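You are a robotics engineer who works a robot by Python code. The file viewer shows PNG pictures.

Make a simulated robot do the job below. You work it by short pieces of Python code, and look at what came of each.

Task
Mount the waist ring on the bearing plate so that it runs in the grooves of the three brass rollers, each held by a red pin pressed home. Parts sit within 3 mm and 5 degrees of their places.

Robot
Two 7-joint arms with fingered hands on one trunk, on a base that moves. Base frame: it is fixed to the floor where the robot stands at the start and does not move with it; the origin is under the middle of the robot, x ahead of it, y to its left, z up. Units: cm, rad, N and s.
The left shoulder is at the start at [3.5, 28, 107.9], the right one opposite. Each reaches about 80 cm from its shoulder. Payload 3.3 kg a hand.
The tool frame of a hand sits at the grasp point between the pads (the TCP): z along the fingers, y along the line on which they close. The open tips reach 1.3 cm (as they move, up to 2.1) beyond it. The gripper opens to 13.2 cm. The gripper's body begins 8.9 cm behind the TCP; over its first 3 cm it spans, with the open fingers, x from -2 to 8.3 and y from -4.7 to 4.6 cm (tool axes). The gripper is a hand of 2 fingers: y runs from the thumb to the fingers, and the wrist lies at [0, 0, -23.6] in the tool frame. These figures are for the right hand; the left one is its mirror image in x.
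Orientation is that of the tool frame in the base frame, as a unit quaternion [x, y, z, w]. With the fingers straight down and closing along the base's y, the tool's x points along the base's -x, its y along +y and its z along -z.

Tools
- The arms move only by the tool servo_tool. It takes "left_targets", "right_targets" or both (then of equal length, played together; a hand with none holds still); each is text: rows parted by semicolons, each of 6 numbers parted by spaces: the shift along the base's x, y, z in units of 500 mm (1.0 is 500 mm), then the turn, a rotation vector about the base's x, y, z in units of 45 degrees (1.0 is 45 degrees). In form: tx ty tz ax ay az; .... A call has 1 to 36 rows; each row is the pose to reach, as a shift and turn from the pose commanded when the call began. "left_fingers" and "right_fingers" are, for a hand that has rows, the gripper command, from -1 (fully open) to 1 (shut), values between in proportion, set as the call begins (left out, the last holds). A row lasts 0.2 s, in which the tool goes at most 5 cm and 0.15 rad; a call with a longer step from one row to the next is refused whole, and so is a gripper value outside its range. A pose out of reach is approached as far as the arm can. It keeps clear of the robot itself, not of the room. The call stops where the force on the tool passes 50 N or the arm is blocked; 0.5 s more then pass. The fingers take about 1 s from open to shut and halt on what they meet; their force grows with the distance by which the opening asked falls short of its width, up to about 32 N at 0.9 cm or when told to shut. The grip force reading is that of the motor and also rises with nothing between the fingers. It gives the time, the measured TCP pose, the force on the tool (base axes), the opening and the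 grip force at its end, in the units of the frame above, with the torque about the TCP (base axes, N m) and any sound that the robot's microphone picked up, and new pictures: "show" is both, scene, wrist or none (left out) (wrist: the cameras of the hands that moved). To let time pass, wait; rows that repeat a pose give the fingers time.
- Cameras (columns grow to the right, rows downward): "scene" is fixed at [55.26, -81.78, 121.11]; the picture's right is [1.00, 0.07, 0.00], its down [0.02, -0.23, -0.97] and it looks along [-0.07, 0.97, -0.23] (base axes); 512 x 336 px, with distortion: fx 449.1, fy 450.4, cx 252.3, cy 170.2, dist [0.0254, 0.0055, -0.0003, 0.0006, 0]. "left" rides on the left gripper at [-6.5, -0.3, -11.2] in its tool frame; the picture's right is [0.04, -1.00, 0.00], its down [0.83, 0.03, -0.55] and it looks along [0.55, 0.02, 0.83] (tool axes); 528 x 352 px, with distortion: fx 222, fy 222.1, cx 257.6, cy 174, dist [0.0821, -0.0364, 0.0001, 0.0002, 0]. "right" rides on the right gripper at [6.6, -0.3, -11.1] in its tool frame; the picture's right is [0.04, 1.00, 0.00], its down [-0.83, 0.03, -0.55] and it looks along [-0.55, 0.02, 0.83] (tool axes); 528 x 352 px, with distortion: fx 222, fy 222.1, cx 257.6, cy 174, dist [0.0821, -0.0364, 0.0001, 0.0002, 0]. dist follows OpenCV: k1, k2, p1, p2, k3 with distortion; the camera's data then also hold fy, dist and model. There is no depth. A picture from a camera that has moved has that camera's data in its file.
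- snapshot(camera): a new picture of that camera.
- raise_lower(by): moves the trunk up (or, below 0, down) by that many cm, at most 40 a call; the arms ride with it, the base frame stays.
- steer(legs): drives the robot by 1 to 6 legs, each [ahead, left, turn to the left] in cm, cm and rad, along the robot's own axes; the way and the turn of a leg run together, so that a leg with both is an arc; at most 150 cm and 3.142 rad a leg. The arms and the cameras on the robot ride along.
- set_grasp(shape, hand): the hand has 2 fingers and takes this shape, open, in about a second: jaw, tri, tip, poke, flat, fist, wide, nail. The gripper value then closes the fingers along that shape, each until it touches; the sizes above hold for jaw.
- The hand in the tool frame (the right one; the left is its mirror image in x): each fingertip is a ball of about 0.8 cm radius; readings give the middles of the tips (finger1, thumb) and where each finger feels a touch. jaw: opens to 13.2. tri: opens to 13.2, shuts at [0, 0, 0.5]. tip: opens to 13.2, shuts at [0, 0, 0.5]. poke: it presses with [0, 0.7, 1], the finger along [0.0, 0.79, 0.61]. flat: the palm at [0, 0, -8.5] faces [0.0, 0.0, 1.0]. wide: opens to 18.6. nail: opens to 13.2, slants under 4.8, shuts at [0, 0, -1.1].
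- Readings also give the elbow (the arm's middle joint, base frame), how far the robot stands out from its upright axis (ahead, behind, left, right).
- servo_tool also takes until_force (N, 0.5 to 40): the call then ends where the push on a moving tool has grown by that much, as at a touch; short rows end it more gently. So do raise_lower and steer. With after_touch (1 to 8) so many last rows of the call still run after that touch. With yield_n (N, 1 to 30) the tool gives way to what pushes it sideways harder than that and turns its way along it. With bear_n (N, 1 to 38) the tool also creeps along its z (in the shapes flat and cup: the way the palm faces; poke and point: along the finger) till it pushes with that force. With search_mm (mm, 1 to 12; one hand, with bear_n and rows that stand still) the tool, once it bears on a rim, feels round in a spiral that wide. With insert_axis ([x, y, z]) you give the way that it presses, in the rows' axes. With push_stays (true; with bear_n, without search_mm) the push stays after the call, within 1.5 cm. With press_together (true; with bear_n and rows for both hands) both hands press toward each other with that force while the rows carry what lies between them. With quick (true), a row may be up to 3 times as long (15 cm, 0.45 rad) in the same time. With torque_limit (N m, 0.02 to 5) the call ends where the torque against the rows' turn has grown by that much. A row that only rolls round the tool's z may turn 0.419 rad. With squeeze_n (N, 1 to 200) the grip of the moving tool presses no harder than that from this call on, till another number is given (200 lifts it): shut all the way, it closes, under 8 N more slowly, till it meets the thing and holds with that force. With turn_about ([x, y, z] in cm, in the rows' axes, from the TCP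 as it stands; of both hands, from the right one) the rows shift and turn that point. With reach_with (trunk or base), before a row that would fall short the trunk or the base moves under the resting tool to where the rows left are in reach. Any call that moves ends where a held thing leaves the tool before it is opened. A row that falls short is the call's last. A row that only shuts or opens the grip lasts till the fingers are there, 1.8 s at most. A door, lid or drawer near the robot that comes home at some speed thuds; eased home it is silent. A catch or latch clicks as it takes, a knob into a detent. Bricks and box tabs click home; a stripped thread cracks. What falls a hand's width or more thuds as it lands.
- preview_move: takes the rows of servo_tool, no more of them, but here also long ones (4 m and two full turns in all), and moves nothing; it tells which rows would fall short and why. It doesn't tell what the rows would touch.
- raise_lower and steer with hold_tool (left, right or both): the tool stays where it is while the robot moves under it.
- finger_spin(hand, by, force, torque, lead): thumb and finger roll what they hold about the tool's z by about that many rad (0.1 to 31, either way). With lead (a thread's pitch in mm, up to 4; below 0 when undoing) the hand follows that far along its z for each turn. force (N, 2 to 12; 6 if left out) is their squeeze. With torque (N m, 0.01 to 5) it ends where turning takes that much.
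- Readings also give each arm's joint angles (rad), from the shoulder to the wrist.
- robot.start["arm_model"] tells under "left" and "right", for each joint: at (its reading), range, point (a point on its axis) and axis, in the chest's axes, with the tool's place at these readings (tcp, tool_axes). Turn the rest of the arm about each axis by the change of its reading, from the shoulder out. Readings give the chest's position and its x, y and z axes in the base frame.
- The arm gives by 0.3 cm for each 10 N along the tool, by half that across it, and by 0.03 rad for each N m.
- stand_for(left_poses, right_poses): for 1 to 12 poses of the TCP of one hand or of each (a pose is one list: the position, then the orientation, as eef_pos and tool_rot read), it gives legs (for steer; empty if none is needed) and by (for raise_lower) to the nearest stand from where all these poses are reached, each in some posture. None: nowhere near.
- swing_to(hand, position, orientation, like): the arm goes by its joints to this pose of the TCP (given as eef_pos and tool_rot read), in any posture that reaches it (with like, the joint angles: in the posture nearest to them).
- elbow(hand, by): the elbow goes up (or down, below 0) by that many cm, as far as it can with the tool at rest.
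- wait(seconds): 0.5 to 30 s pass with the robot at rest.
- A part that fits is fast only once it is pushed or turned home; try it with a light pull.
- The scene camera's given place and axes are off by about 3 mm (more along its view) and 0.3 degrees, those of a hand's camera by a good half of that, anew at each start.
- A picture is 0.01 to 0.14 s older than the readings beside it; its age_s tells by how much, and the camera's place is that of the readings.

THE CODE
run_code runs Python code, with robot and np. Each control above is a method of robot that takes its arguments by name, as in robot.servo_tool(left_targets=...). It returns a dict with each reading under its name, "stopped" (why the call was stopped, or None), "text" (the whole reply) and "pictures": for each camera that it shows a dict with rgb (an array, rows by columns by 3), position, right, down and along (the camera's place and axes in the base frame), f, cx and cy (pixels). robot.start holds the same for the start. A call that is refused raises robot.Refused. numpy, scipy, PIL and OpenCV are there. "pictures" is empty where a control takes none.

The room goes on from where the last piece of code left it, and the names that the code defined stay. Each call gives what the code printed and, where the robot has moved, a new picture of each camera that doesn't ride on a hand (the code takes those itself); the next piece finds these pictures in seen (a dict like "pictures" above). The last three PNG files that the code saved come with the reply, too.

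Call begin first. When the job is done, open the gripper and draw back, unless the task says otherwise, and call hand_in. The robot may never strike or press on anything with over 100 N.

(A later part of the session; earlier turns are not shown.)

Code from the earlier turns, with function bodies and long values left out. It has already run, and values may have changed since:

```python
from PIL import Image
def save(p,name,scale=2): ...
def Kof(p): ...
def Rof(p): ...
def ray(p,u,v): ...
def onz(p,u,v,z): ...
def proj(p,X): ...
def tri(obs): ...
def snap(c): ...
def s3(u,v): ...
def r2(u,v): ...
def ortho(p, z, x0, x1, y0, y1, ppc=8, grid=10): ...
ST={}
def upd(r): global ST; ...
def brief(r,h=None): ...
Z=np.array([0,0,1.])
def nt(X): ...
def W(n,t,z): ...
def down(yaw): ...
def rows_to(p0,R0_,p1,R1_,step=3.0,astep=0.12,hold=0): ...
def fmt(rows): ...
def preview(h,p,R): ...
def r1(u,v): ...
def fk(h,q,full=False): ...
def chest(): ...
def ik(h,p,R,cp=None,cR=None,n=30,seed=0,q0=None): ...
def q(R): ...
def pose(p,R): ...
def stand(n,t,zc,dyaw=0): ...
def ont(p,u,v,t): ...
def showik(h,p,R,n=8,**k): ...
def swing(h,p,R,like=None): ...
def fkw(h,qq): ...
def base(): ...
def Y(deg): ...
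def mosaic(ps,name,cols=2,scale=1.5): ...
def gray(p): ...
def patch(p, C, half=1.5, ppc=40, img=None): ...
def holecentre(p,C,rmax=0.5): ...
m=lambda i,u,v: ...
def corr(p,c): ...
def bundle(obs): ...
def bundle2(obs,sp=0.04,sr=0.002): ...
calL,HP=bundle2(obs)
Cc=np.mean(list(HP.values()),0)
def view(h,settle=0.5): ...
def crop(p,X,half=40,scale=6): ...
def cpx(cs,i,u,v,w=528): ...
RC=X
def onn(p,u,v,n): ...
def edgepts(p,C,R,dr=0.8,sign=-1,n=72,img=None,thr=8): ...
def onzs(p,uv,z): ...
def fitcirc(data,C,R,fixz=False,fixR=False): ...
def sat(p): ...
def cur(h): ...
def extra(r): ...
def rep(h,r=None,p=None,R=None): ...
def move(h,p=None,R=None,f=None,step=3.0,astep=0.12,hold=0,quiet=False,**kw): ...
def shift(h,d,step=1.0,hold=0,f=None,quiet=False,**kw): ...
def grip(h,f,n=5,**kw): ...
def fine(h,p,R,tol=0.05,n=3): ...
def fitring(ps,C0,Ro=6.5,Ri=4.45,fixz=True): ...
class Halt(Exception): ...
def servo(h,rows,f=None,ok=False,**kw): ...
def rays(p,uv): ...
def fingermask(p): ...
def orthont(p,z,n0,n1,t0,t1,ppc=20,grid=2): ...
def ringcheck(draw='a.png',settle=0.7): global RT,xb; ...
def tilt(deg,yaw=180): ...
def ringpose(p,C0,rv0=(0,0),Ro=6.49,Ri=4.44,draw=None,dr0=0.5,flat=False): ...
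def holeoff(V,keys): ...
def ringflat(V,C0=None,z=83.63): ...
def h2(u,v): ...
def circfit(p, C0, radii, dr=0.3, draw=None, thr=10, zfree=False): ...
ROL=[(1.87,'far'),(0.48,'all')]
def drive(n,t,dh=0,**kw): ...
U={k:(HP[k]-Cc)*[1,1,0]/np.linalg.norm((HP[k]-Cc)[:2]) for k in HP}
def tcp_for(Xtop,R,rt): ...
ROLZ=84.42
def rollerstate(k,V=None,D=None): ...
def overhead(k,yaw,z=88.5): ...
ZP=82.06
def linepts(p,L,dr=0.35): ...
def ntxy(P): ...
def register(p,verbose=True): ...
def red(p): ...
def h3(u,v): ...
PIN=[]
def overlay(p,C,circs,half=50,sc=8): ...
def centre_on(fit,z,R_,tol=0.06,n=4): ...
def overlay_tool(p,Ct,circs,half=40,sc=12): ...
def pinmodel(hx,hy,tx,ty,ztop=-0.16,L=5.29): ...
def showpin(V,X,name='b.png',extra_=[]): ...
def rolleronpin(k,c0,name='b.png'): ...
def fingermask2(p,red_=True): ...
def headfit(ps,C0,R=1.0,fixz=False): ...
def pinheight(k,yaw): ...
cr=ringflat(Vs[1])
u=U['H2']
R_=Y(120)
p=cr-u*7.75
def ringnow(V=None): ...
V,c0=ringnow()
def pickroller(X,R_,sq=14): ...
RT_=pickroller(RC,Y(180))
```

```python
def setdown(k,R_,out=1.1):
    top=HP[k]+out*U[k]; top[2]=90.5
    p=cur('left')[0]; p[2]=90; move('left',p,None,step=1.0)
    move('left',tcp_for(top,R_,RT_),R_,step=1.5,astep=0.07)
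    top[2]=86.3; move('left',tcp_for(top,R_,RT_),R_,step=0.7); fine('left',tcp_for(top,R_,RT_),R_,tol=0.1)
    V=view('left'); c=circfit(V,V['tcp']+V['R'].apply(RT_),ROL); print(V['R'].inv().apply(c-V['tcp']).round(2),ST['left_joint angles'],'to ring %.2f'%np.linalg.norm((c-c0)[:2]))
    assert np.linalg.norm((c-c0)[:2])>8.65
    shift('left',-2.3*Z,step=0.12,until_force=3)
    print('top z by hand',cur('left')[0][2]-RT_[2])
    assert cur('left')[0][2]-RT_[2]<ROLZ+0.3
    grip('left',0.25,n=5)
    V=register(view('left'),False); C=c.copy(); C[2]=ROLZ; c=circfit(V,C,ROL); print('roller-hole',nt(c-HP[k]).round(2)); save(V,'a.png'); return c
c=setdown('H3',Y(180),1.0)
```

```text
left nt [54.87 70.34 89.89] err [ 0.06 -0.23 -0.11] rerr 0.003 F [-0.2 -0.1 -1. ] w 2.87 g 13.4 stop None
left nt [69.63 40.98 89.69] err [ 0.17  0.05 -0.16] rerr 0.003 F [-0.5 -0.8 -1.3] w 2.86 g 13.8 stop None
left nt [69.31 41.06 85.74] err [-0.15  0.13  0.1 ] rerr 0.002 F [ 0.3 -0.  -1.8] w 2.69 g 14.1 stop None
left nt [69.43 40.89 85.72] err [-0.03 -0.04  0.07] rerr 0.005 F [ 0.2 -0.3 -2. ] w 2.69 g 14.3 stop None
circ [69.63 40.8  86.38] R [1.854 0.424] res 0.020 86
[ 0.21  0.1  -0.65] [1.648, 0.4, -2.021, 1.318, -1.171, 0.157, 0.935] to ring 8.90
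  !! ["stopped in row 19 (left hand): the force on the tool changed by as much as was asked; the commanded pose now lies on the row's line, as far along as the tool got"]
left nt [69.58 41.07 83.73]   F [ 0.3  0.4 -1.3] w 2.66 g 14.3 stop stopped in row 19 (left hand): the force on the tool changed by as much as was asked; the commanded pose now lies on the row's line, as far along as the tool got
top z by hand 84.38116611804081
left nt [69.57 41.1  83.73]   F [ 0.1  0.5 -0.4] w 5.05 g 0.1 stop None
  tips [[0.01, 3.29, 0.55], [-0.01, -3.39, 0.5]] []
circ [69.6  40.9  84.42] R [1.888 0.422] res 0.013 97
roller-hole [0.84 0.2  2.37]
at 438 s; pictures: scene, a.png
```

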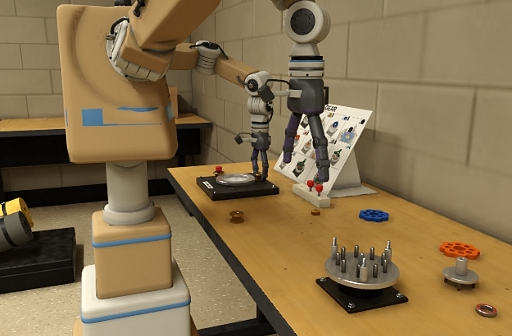

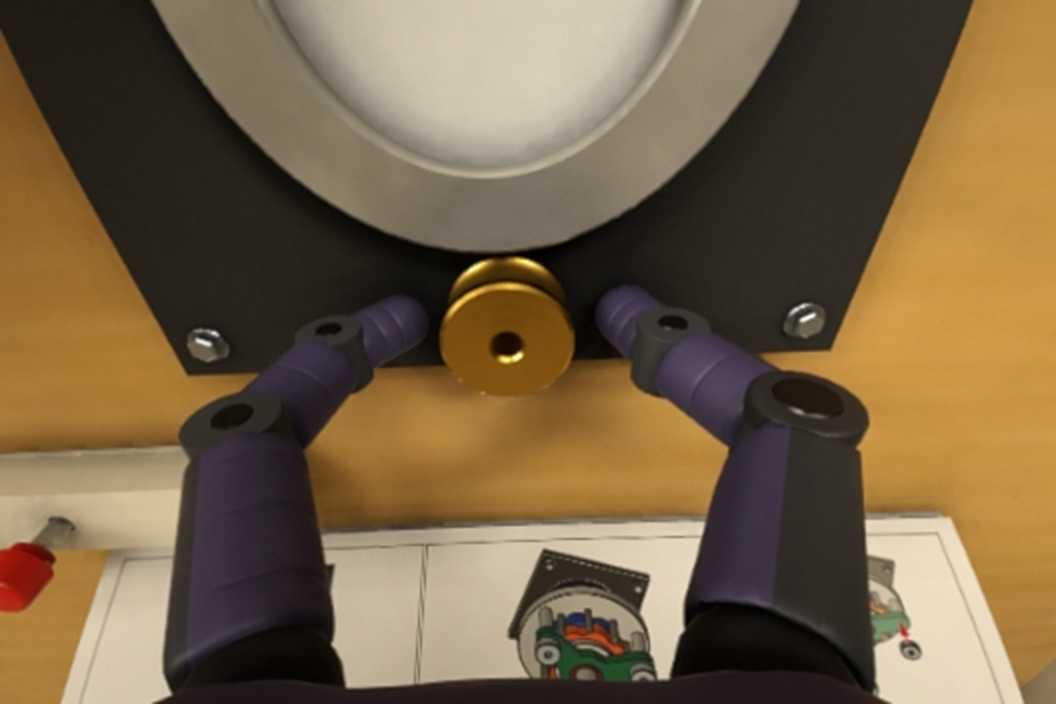

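```python
def rollerpos(k,c,D=None):
    V=register(view('left'),False); c=circfit(V,c,[(1.88,'far'),(0.43,'all')],dr=0.35,draw=D); cr=ringflat(V,c0)
    print('  roller-hole',nt(c-HP[k])[:2].round(2),'ring off',nt(cr-Cc)[:2].round(2),'roller-ring %.2f'%np.linalg.norm((c-cr)[:2]),'roller in tool',V['R'].inv().apply(c-V['tcp']).round(2),'F',nt(ST['left_mean force']).round(1)); return V,c
def behind(k,c,R_,back=2.8):
    p=c+back*U[k]; p[2]=83.78
    move('left',p,R_,step=0.4); grip('left',0.8,n=5); fine('left',p,R_,tol=0.1,n=2)
behind('H3',c,Y(180))
V,c=rollerpos('H3',c)
p=c+1.75*U['H3']; p[2]=83.76
move('left',p,Y(180),step=0.1,until_force=3); V,c=rollerpos('H3',c); save(V,'a.png')
```

```text
left nt [72.17 40.69 83.94] err [-0.24 -0.21  0.16] rerr 0.001 F [ 0.9 -0.2 -0.5] w 5.05 g 0.1 stop None
left nt [72.16 40.69 83.95]   F [-0.6 -0.7  0.6] w 1.29 g 0.1 stop None
  tips [[0.06, 1.37, 0.58], [-0.03, -1.59, 0.51]] []
left nt [72.47 40.84 83.75] err [ 0.07 -0.07 -0.03] rerr 0.008 F [-0.2  0.8 -0.4] w 1.29 g 0.1 stop None
circ [69.66 40.9  84.42] R [1.891 0.413] res 0.007 91
ring [60.7  40.77 83.63] R 6.544 res 0.007 30
  roller-hole [0.89 0.2 ] ring off [-0.19  0.08] roller-ring 8.96 roller in tool [-2.83 -0.04 -0.68] F [0.3 0.1 0.1]
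left nt [71.37 41.06 83.75] err [-0.04  0.16 -0.01] rerr 0.005 F [ 0.2  0.2 -1.3] w 1.29 g 0.0 stop None
circ [69.25 40.96 84.42] R [1.891 0.42 ] res 0.017 74
ring [60.48 40.78 83.63] R 6.453 res 0.007 39
  roller-hole [0.49 0.26] ring off [-0.41  0.09] roller-ring 8.77 roller in tool [-2.11  0.11 -0.67] F [ 0.2 -0.2 -0.1]
at 447 s; pictures: scene, a.png
```

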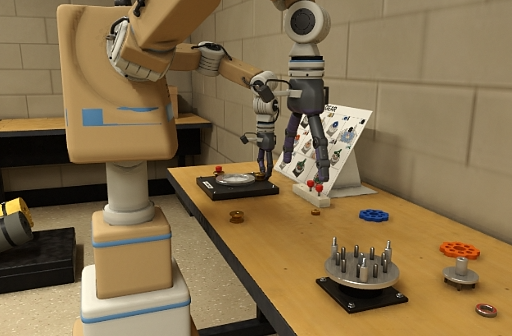

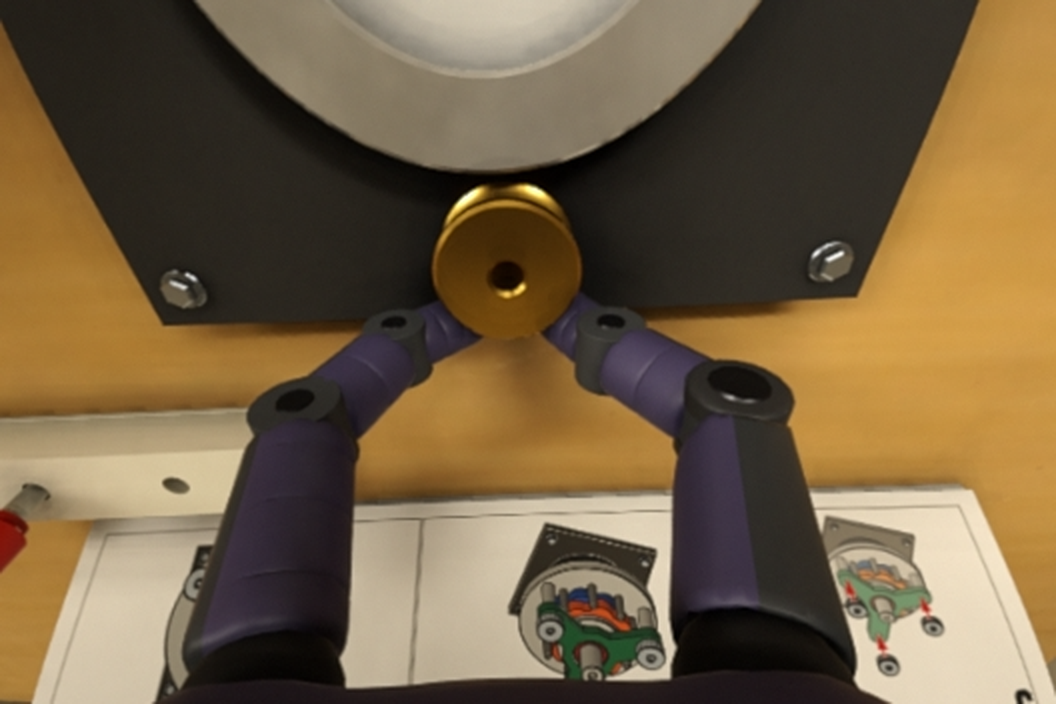

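```python
Vu=view('left'); Vr=register(Vu)
for p in (Vu,Vr):
    cc=circfit(p,c,[(1.88,'far'),(0.43,'all')],dr=0.35); ringflat(p,c0)
ims=[overlay(Vr,c-1*Z,[(c,1.88,(0,255,0)),(c,0.45,(0,255,0)),(np.r_[c[:2],ZP+0.1],1.9,(255,0,255)),(np.r_[c0[:2],83.63],6.49,(255,255,0))],60,8)]
Image.fromarray(np.hstack(ims)).save('a.png')
S=snap('scene'); Image.fromarray(crop(S,HP['H3']+2*Z,24,20)[0]).save('c.png'); print(ST.get('left_touch'),ST['left_fingertips'])
```

```text
reg [-0.16  0.07  0.02] [-5.7 -3.2 -2.8] [0, 34, 20, 20, 0, 0, 0, 0] res 0.015
circ [69.4  41.05 84.42] R [1.89  0.417] res 0.006 84
ring [60.67 40.94 83.63] R 6.452 res 0.010 39
circ [69.19 40.94 84.42] R [1.884 0.417] res 0.005 84
ring [60.49 40.79 83.63] R 6.440 res 0.010 39
[None, [-0.49, -1.23, -0.29]] [[0.06, 1.37, 0.58], [0.02, -1.52, 0.42]]
at 448 s; pictures: scene, a.png, c.png
```

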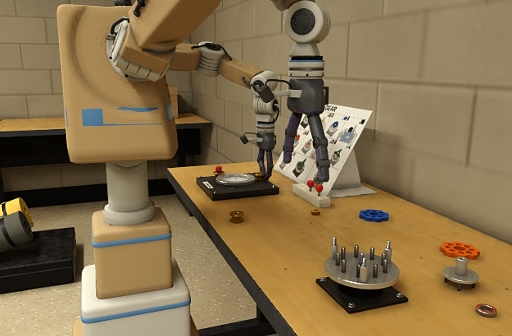

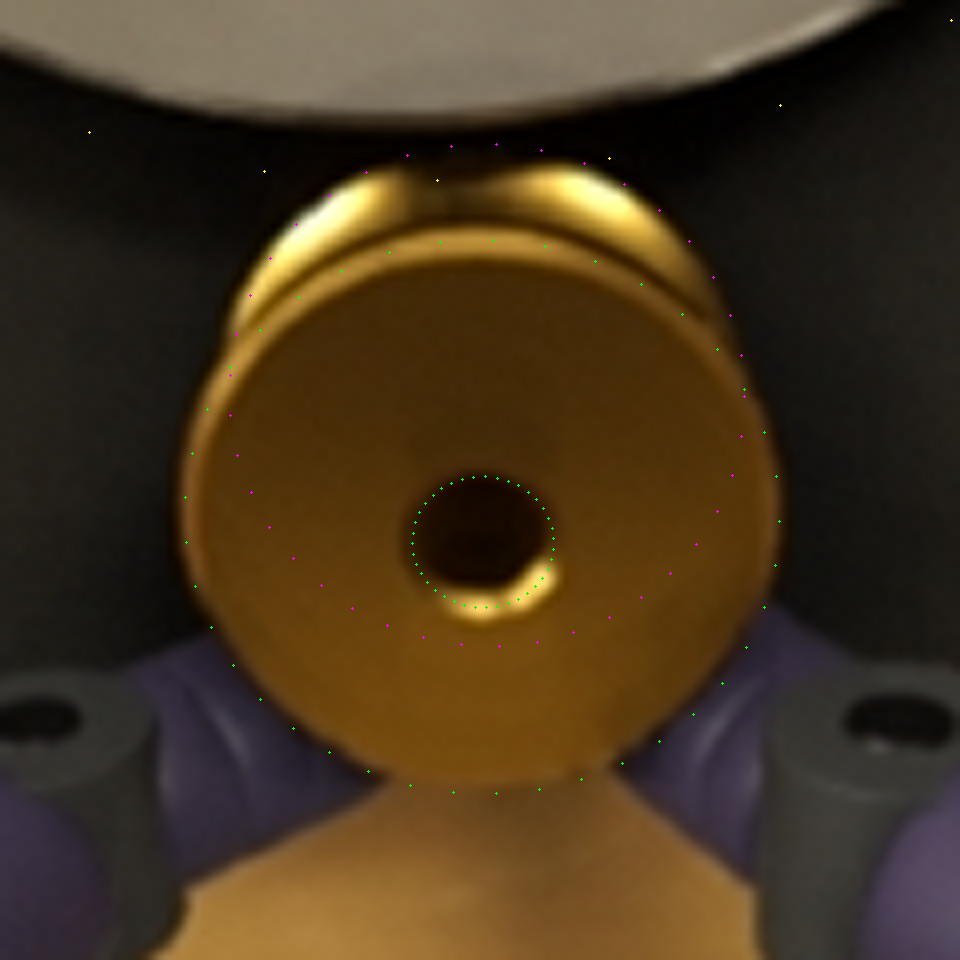

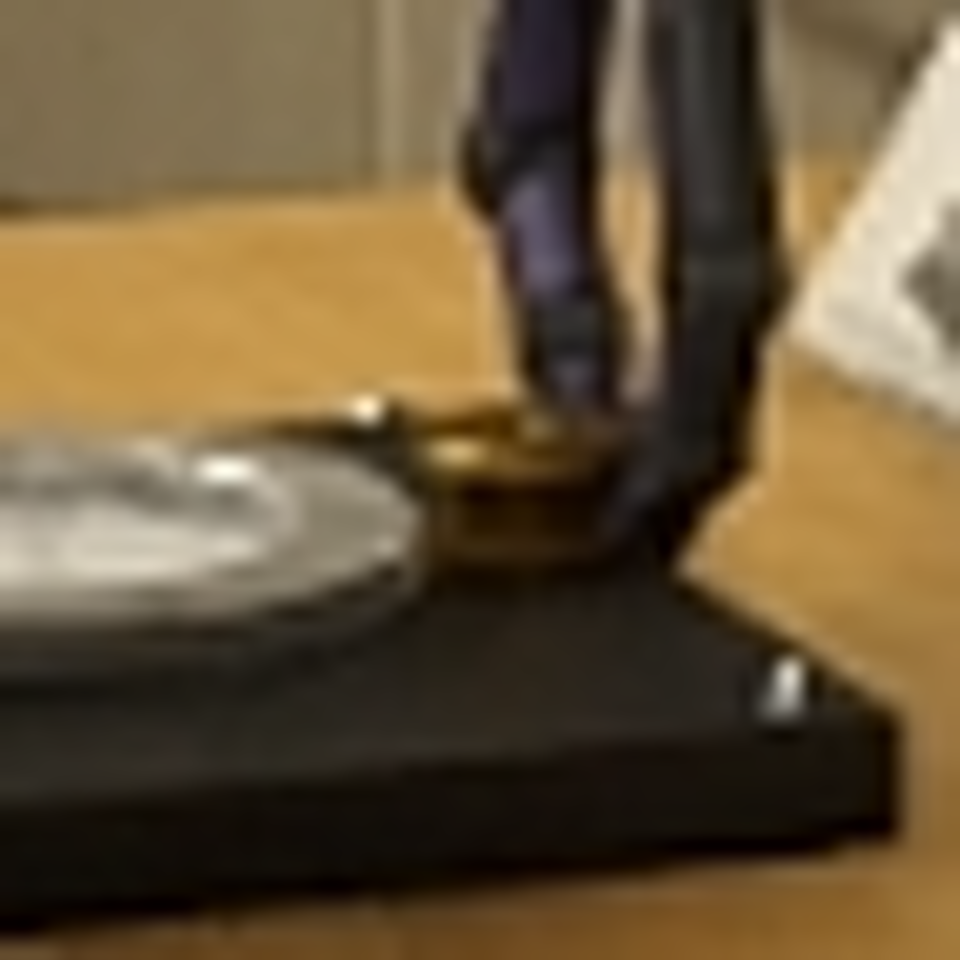

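```python
def rollerpos(k,c,D=None):
    V=view('left'); c=circfit(V,c,[(1.88,'far'),(0.43,'all')],dr=0.35,draw=D); cr=ringflat(V,c0)
    print('  roller-hole',nt(c-HP[k])[:2].round(2),'ring off',nt(cr-Cc)[:2].round(2),'roller-ring %.2f'%np.linalg.norm((c-cr)[:2]),'roller in tool',V['R'].inv().apply(c-V['tcp']).round(2),'F',nt(ST['left_mean force']).round(1)); return V,c
shift('left',W(-0.3,-0.2,0),step=0.06,until_force=3); V,c=rollerpos('H3',c+W(-0.15,-0.1,0))
e=(HP['H3']-c)*[1,1,0]
shift('left',e*0.8,step=0.06,until_force=3); V,c=rollerpos('H3',c+e*0.8); Va=V
shift('left',1.2*U['H3'],step=0.3); shift('left',6*Z,step=1)
move('left',W(64,40.7,92),Y(90),f=-1)
def topcheck(k,c):
    global c0
    V=register(view('left')); c=circfit(V,c,[(1.89,'far'),(0.43,'all')],dr=0.35); c0=ringflat(V,c0)
    print('  roller-hole',nt(c-HP[k])[:2].round(2),'ring off',nt(c0-Cc)[:2].round(2),'roller-ring %.2f'%np.linalg.norm((c-c0)[:2])); return V,c
V,c=topcheck('H3',c); mosaic([Va,V],'a.png')
```

```text
left nt [71.12 40.78 83.66]   F [-0.3  0.7 -0.6] w 1.3 g 0.1 stop None
circ [69.16 40.79 84.42] R [1.89  0.421] res 0.008 84
ring [60.7  40.82 83.63] R 6.455 res 0.018 40
  roller-hole [0.4  0.09] ring off [-0.19  0.13] roller-ring 8.46 roller in tool [-1.96 -0.01 -0.76] F [0.4 0.2 0.3]
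left nt [70.73 40.73 83.63]   F [ 1.1 -0.7  0.8] w 1.3 g 0.1 stop None
circ [68.77 40.71 84.42] R [1.879 0.414] res 0.007 83
ring [60.76 40.87 83.63] R 6.392 res 0.009 44
  roller-hole [0. 0.] ring off [-0.14  0.18] roller-ring 8.01 roller in tool [-1.98  0.03 -0.79] F [0.5 0.  0.4]
left nt [72.15 40.66 83.76]   F [ 0.1  0.2 -0.3] w 1.31 g 0.1 stop None
left nt [71.97 40.46 89.76]   F [ 0.6 -0.7  0.7] w 1.31 g 0.1 stop None
left nt [63.79 40.98 91.98] err [-0.21  0.28 -0.02] rerr 0.007 F [-0.6  0.2 -0.1] w 13.2 g 0.0 stop None
  reg [ 0.02 -0.13 -0.01] [ 3.1  2.7 -0.5] [39, 6, 62, 0, 22, 24, 0, 4] res 0.009
circ [68.9  40.65 84.42] R [1.916 0.417] res 0.012 96
ring [60.75 40.76 83.63] R 6.486 res 0.009 92
  roller-hole [ 0.13 -0.05] ring off [-0.14  0.07] roller-ring 8.15
at 459 s; pictures: scene, a.png
```

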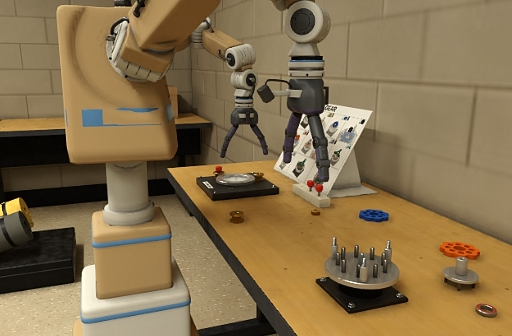

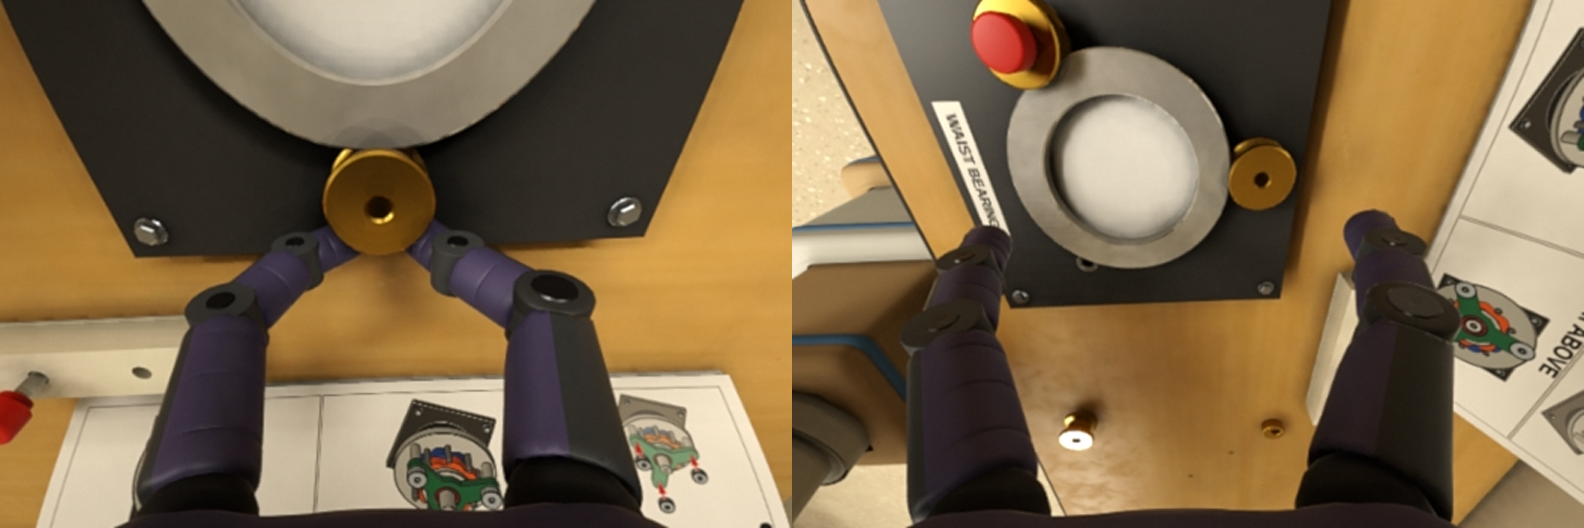

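```python
move('left',W(64,42,95),Y(90),f=0.42)
drive(27.5,6,-0.1); print(nt(ST['right_eef_pos']))
def pickpin(i):
    X=PIN[i].copy(); X[2]=85.55; p=X.copy(); p[2]=93
    move('left',p,Y(90),f=0.42,step=2); p[2]=88; move('left',p,Y(90),step=1); print(ST['left_joint angles'])
    V,c=centre_on(lambda V:headfit([V],X,1.06,True),85.42,Y(90),n=5,tol=0.08)
    assert np.linalg.norm((c-V['tcp'])[:2])<0.17 and abs(V['tcp'][2]-85.42)<0.25
    Va=V; grip('left',1,n=6,squeeze_n=16)
    V=view('left'); c=headfit([V],X,1.06,True); ht=V['R'].inv().apply(c-V['tcp']); print('head in tool',ht.round(2),ST['left_mean force'])
    shift('left',4.2*Z,step=0.25,until_force=8)
    V2=view('left'); print(ST['left_mean force'],ST.get('left_touch'),ST['left_width'])
    Image.fromarray(np.hstack([crop(p,p['tcp']-1*Z,40,7)[0] for p in (Va,V,V2)])).save('a.png'); return ht
ht=pickpin(1)
```

```text
left nt [64.1  41.91 94.98] err [ 0.1  -0.09 -0.02] rerr 0.007 F [ 0.1 -0.1  0.6] w 9.97 g 0.1 stop None
base [27.694  5.819 -0.107] None []
[ 50.229 -40.275 103.33 ]
left nt [79.13 21.67 92.72] err [ 0.26 -0.05 -0.28] rerr 0.005 F [0.7 0.3 0. ] w 3.73 g 0.1 stop None
left nt [78.56 21.67 88.3 ] err [-0.3  -0.05  0.3 ] rerr 0.005 F [ 0.1 -1.2  0.6] w 3.73 g 0.1 stop None
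[1.749, 0.169, -2.227, 1.096, -1.058, 0.414, -0.482]
head [78.84 21.64 85.55] R 1.072 res 0.004 [34]
  err [ 0.26 -0.03 -2.91]
head [78.86 21.68 85.55] R 1.080 res 0.003 [34]
  err [ 0.   -0.1   0.07]
head [78.97 21.7  85.55] R 1.071 res 0.004 [34]
  err [-0.11  0.02  0.12]
head [78.97 21.75 85.55] R 1.083 res 0.003 [34]
  err [-0.08  0.   -0.07]
head [78.86 21.81 85.55] R 1.073 res 0.005 [34]
  err [0.05 0.13 0.13]
left nt [78.8  21.68 85.28]   F [-0.1 -0.2  0. ] w 1.74 g 16.7 stop None
  tips [[0.03, 1.59, 0.5], [0.03, -1.6, 0.39]] [('left_touch', [[-0.03, 1.11, 0.54], [-0.07, -1.09, 0.52]])]
head [78.84 21.8  85.55] R 1.063 res 0.003 [22]
head in tool [-0.12 -0.04 -0.27] [0.35, -0.12, 0.44]
left nt [78.81 21.79 89.49]   F [-0.1  0.5  0.3] w 1.74 g 15.7 stop None
[-0.01, -0.05, 0.02] [[-0.09, 1.1, 0.46], [-0.09, -1.09, 0.41]] 1.74
at 477 s; pictures: scene, a.png
```

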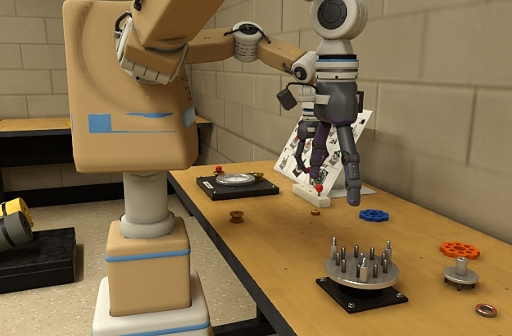

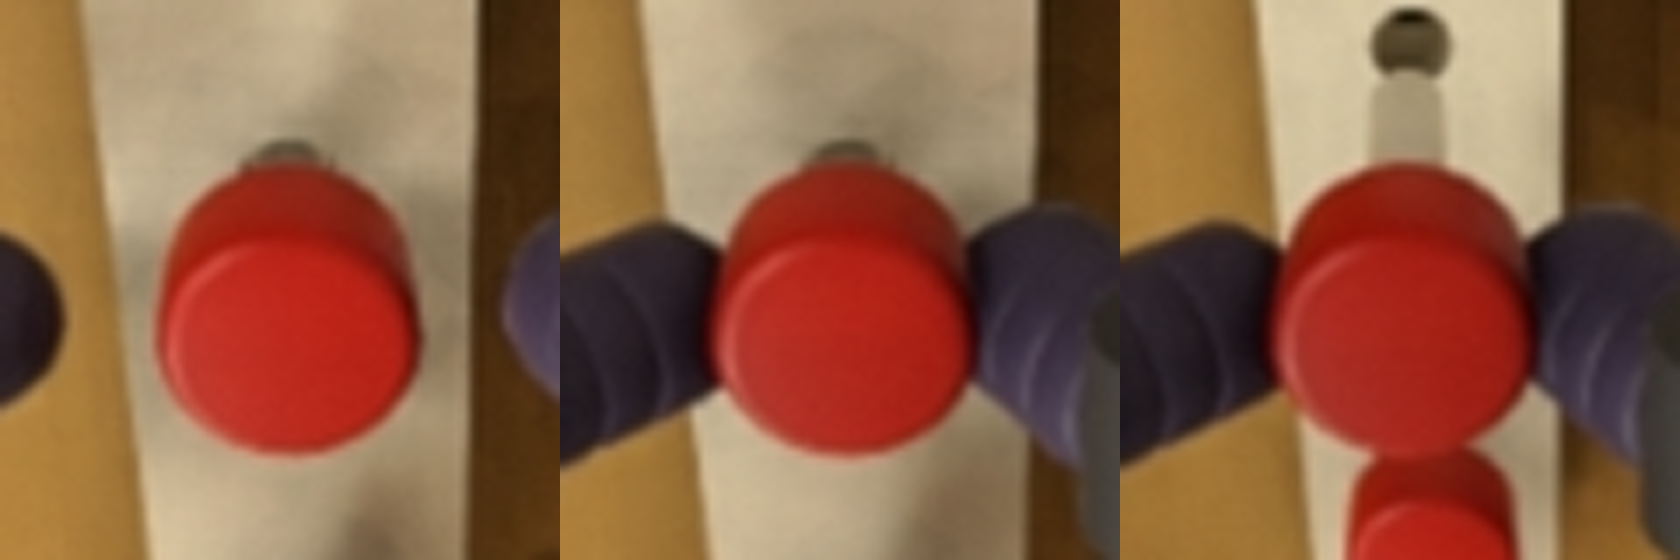

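```python
TIP=np.array([-0.08,-0.04,5.02]); R_=Y(90); RH=c.copy()
move('left',W(77,23,92.5),R_,step=1.0)
move('left',tcp_for(RH+2.5*Z+W(-2.5,-3,0),R_,TIP),R_,step=1.5)
V=view('left'); Image.fromarray(overlay_tool(V,[0,0,2],pinmodel(ht[0],ht[1],TIP[0],TIP[1],ht[2]))).save('a.png')
Vr=register(V); RH=circfit(Vr,RH,[(1.89,'far'),(0.43,'all')]); print('roller-hole',nt(RH-HP['H3']))
p=tcp_for(RH+1.0*Z,R_,TIP); move('left',p+1.0*Z,R_,step=1); move('left',p,R_,step=0.3); fine('left',p,R_,tol=0.08,n=2); print(ST['left_joint angles'])
V=view('left'); c=circfit(V,RH,[(1.89,'far'),(0.43,'all')],dr=0.25); showpin(V,c)
```

```text
left nt [77.12 23.09 92.52] err [0.12 0.09 0.02] rerr 0.004 F [-0.  -0.3  0.6] w 1.74 g 16.1 stop None
left nt [66.25 37.2  91.97] err [-0.11 -0.37  0.03] rerr 0.003 F [ 0.9  0.1 -0.7] w 1.75 g 15.5 stop None
crop 215 108 12
  reg [ 0.01 -0.06 -0.03] [-0.3  1.3  0.6] [47, 0, 18, 0, 24, 24, 0, 0] res 0.008
circ [68.94 40.63 84.42] R [1.916 0.424] res 0.011 102
roller-hole [ 0.176 -0.076  2.366]
left nt [68.65 40.45 91.44] err [-0.25 -0.1   0.  ] rerr 0.005 F [ 0.1 -0.2  0.6] w 1.75 g 16.2 stop None
left nt [68.97 40.73 90.46] err [0.07 0.18 0.02] rerr 0.007 F [-0.3 -1.3  0.7] w 1.75 g 16.1 stop None
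left nt [68.87 40.89 90.56] err [-0.03  0.34  0.12] rerr 0.005 F [-1.2  0.5  0.3] w 1.75 g 16.0 stop None
[1.948, 0.906, -2.22, 1.787, -1.173, 0.14, -0.625]
circ [68.9  40.79 84.42] R [1.908 0.451] res 0.015 71
crop 215 96 12
bore in tool [ 0.1  -0.04  6.13] tip [-0.08 -0.04  5.02]
at 487 s; pictures: scene, a.png, b.png
```

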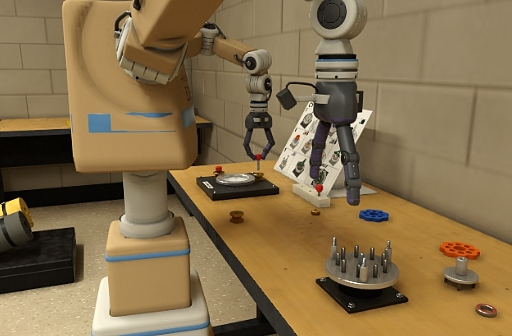

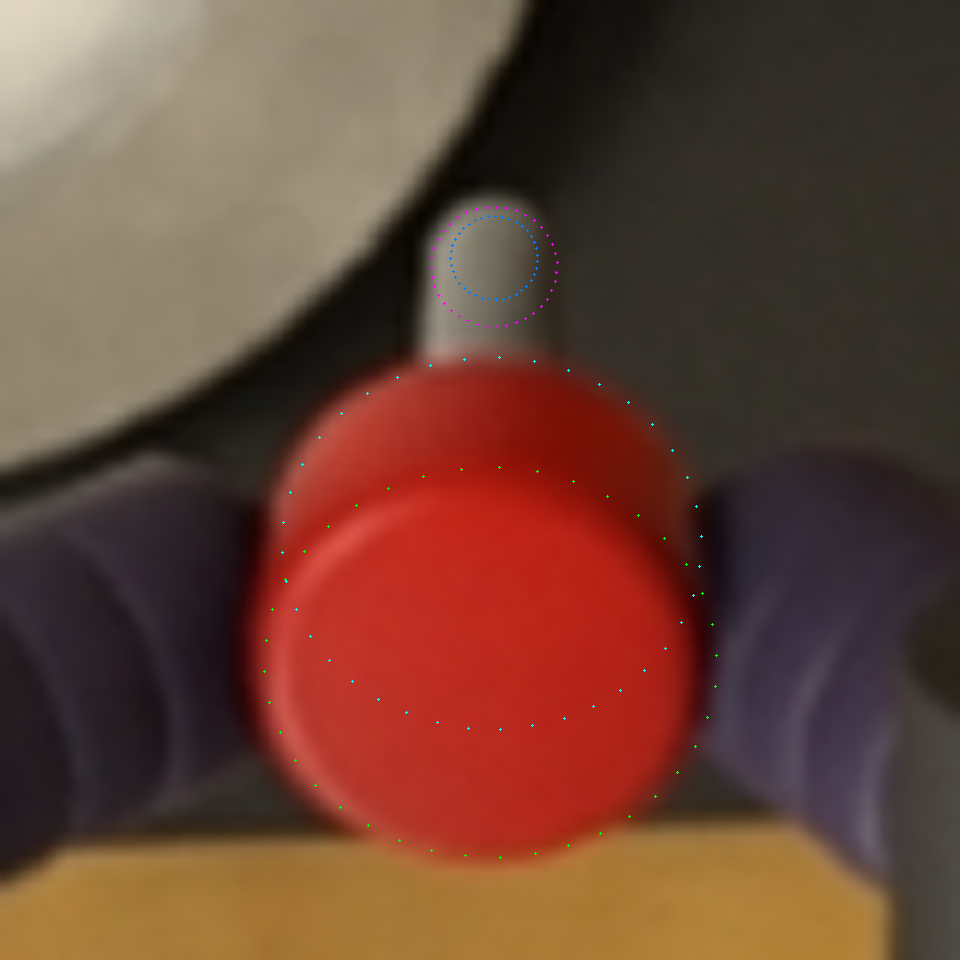

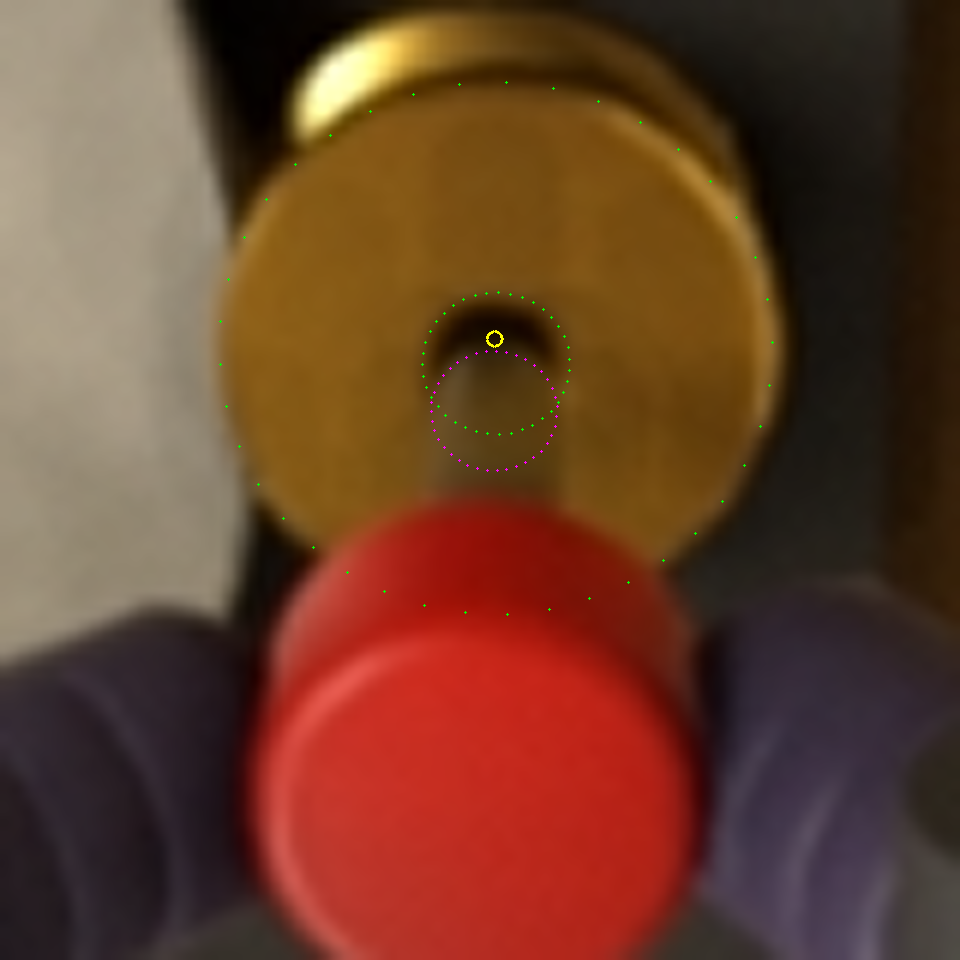

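```python
TIP=np.array([-0.13,-0.02,5.02])
def aim(c,h=0.4,n=5,tol=0.07):
    for i in range(n):
        V=view('left'); c=circfit(V,c,[(1.89,'far'),(0.43,'all')],dr=0.25); e=c+h*Z-(V['tcp']+V['R'].apply(TIP)); print('  tip->bore',nt(e).round(2))
        if np.linalg.norm(e[:2])<tol and abs(e[2])<0.2: break
        if i<n-1: shift('left',e*[0.6,0.6,0.8],step=0.08,hold=1,quiet=True)
    showpin(V,c,'a.png'); return V,c,e
V,c,e=aim(c)
if np.linalg.norm(e[:2])<0.12:
    shift('left',(e[2]-0.4-1.75)*Z,step=0.1,until_force=3); V,c=rolleronpin('H3',c)
```

```text
circ [68.9  40.79 84.42] R [1.905 0.447] res 0.015 69
  tip->bore [ 0.02 -0.23 -0.71]
circ [68.97 40.52 84.42] R [1.881 0.501] res 0.012 63
  tip->bore [-0.18 -0.05 -0.08]
circ [68.99 40.58 84.42] R [1.892 0.466] res 0.012 62
  tip->bore [-0.09 -0.07 -0.06]
circ [68.96 40.56 84.42] R [1.889 0.472] res 0.018 69
  tip->bore [-0.   -0.    0.06]
crop 215 96 12
bore in tool [-0.13 -0.02  5.36] tip [-0.13 -0.02  5.02]
left nt [68.95 40.35 87.75]   F [0.  0.1 0.2] w 1.75 g 15.8 stop None
circ [68.94 40.6  84.42] R [1.881] res 0.010 14
circ [68.93 40.63 84.42] R [1.883] res 0.011 36
crop 210 100 10
  roller-hole [ 0.18 -0.1 ] [ 0.17 -0.08] tip(model)-hole [ 0.2  -0.23  0.68] F [-0.4 -0.1 -0.1]
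at 498 s; pictures: scene, a.png, b.png
```

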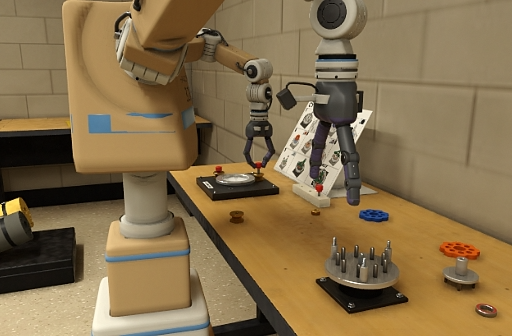

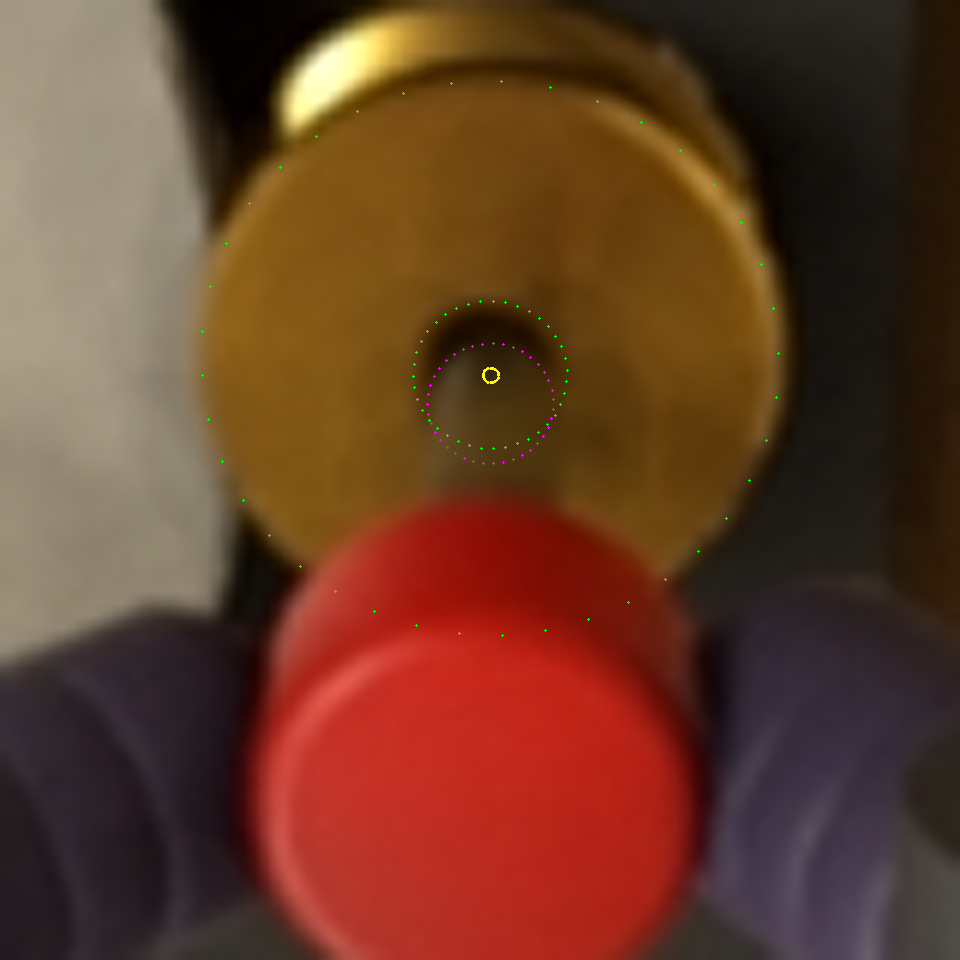

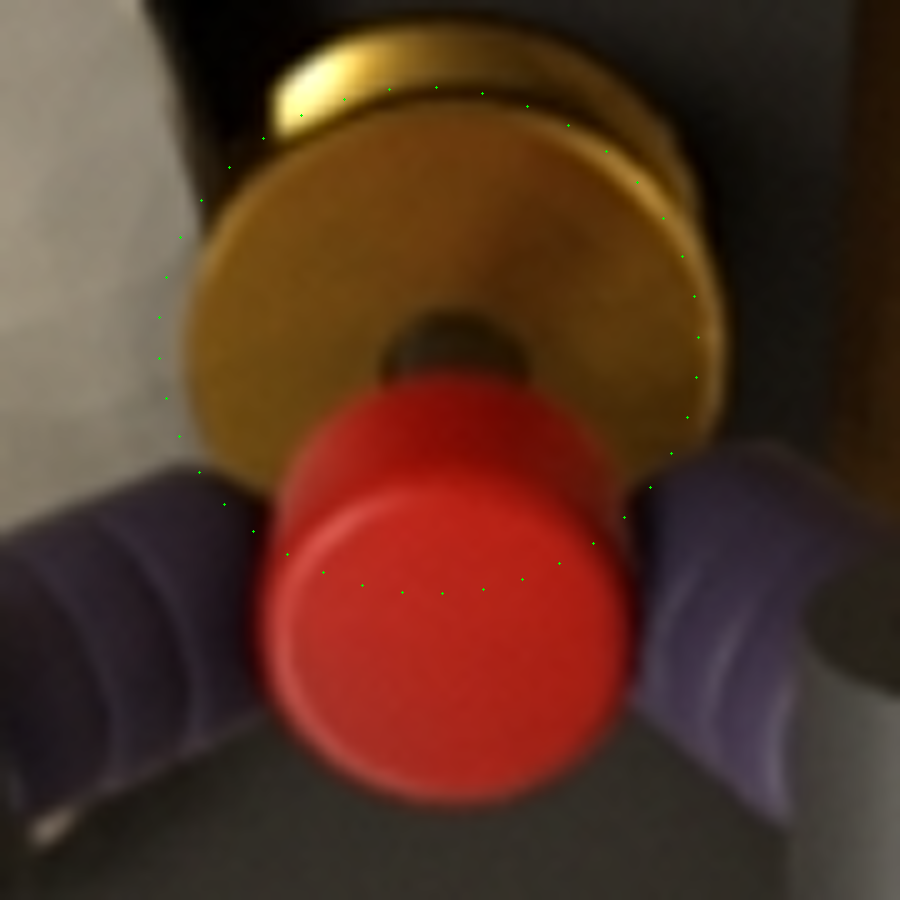

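```python
shift('left',W(-0.18,0.16,-0.1),step=0.05,hold=1); V,c=rolleronpin('H3',c)
for i in range(2):
    e=(HP['H3']-c)*[1,1,0]
    if np.linalg.norm(e)<0.08: break
    shift('left',e*0.6,step=0.04,hold=1); V,c=rolleronpin('H3',c)
shift('left',-0.9*Z,step=0.06,until_force=5); V,c=rolleronpin('H3',c)
```

```text
left nt [68.66 40.61 87.64]   F [-0.2 -0.1 -0.6] w 1.75 g 16.2 stop None
circ [68.74 40.84 84.42] R [1.889] res 0.009 13
circ [68.74 40.82 84.42] R [1.893] res 0.015 35
crop 208 99 10
  roller-hole [-0.02  0.14] [-0.02  0.11] tip(model)-hole [-0.15  0.05  0.56] F [-0.  -0.4  0.2]
left nt [68.68 40.48 87.59]   F [-0.2  0.2  0.5] w 1.75 g 15.8 stop None
circ [68.77 40.8  84.42] R [1.885] res 0.006 14
circ [68.77 40.8  84.42] R [1.885] res 0.018 36
crop 209 100 10
  roller-hole [0.01 0.1 ] [0.01 0.1 ] tip(model)-hole [-0.07 -0.1   0.51] F [-0.2  0.4  0.2]
left nt [68.68 40.48 87.59]   F [-0.9  0.1  0.6] w 1.75 g 16.7 stop None
circ [68.76 40.79 84.42] R [1.882] res 0.009 14
circ [68.75 40.81 84.42] R [1.886] res 0.021 36
crop 209 100 10
  roller-hole [-0.    0.08] [-0.01  0.11] tip(model)-hole [-0.07 -0.1   0.51] F [-0.4  0.1  0.4]
  !! ["stopped in row 13 (left hand): the force on the tool changed by as much as was asked; the commanded pose now lies on the row's line, as far along as the tool got"]
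left nt [68.73 40.42 87.42]   F [-0.1 -0.2  0.5] w 1.81 g 15.8 stop stopped in row 13 (left hand): the force on the tool changed by as much as was asked; the commanded pose now lies on the row's line, as far along as the tool got
circ [68.81 40.75 84.42] R [1.873] res 0.007 13
circ [68.8  40.76 84.42] R [1.888] res 0.016 35
crop 209 100 10
  roller-hole [0.04 0.04] [0.03 0.06] tip(model)-hole [-0.02 -0.15  0.35] F [-0.7  0.2  0.4]
at 506 s; pictures: scene, b.png
```

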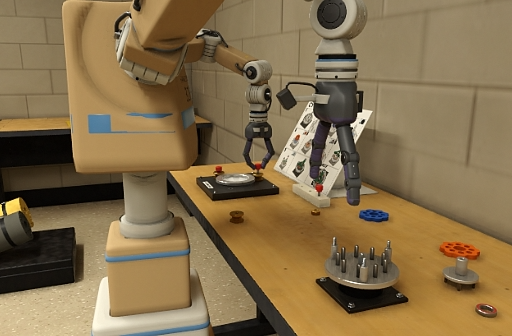

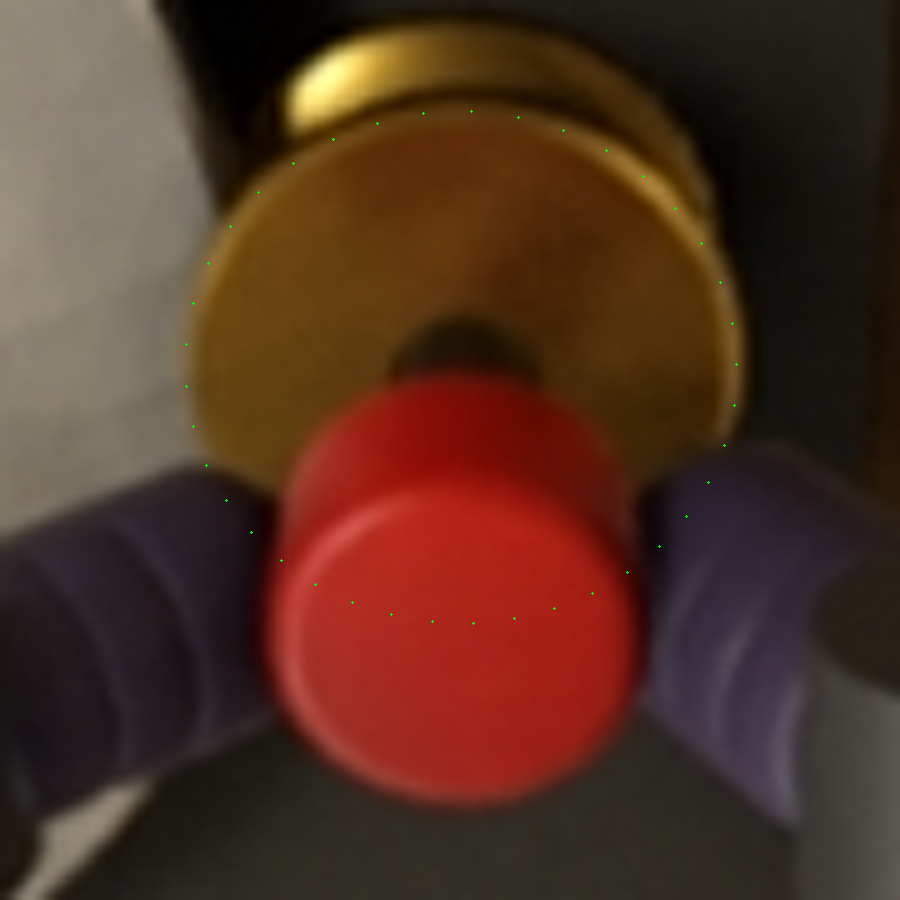

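```python
shift('left',W(0.0,0.06,0),step=0.05,hold=1,squeeze_n=26)
r=shift('left',W(0.0,0,-2.3),step=0.08,until_force=22); V,c=rolleronpin('H3',c); print(ST.get('left_touch'))
S=snap('scene'); Image.fromarray(crop(S,HP['H3']+3*Z,24,20)[0]).save('c.png')
```

```text
left nt [68.63 40.55 87.41]   F [-1.   0.5  0.7] w 1.8 g 25.2 stop None
  !! ['heard: snap', "stopped in row 29 (left hand): the force on the tool changed by as much as was asked; the commanded pose now lies on the row's line, as far along as the tool got"]
left nt [68.74 40.4  85.8 ]   F [-1.2  0.1  3.4] w 1.83 g 25.3 stop stopped in row 29 (left hand): the force on the tool changed by as much as was asked; the commanded pose now lies on the row's line, as far along as the tool got
circ [68.83 40.64 84.42] R [1.873] res 0.005 5
circ [68.78 40.76 84.42] R [1.884] res 0.030 27
crop 210 101 10
  roller-hole [ 0.06 -0.06] [0.01 0.06] tip(model)-hole [ 0.02 -0.19 -1.21] F [-1.2 -0.5  3.5]
[[-0.19, 1.2, 0.49], [-0.16, -1.05, 0.41]]
at 513 s; pictures: scene, b.png, c.png
```

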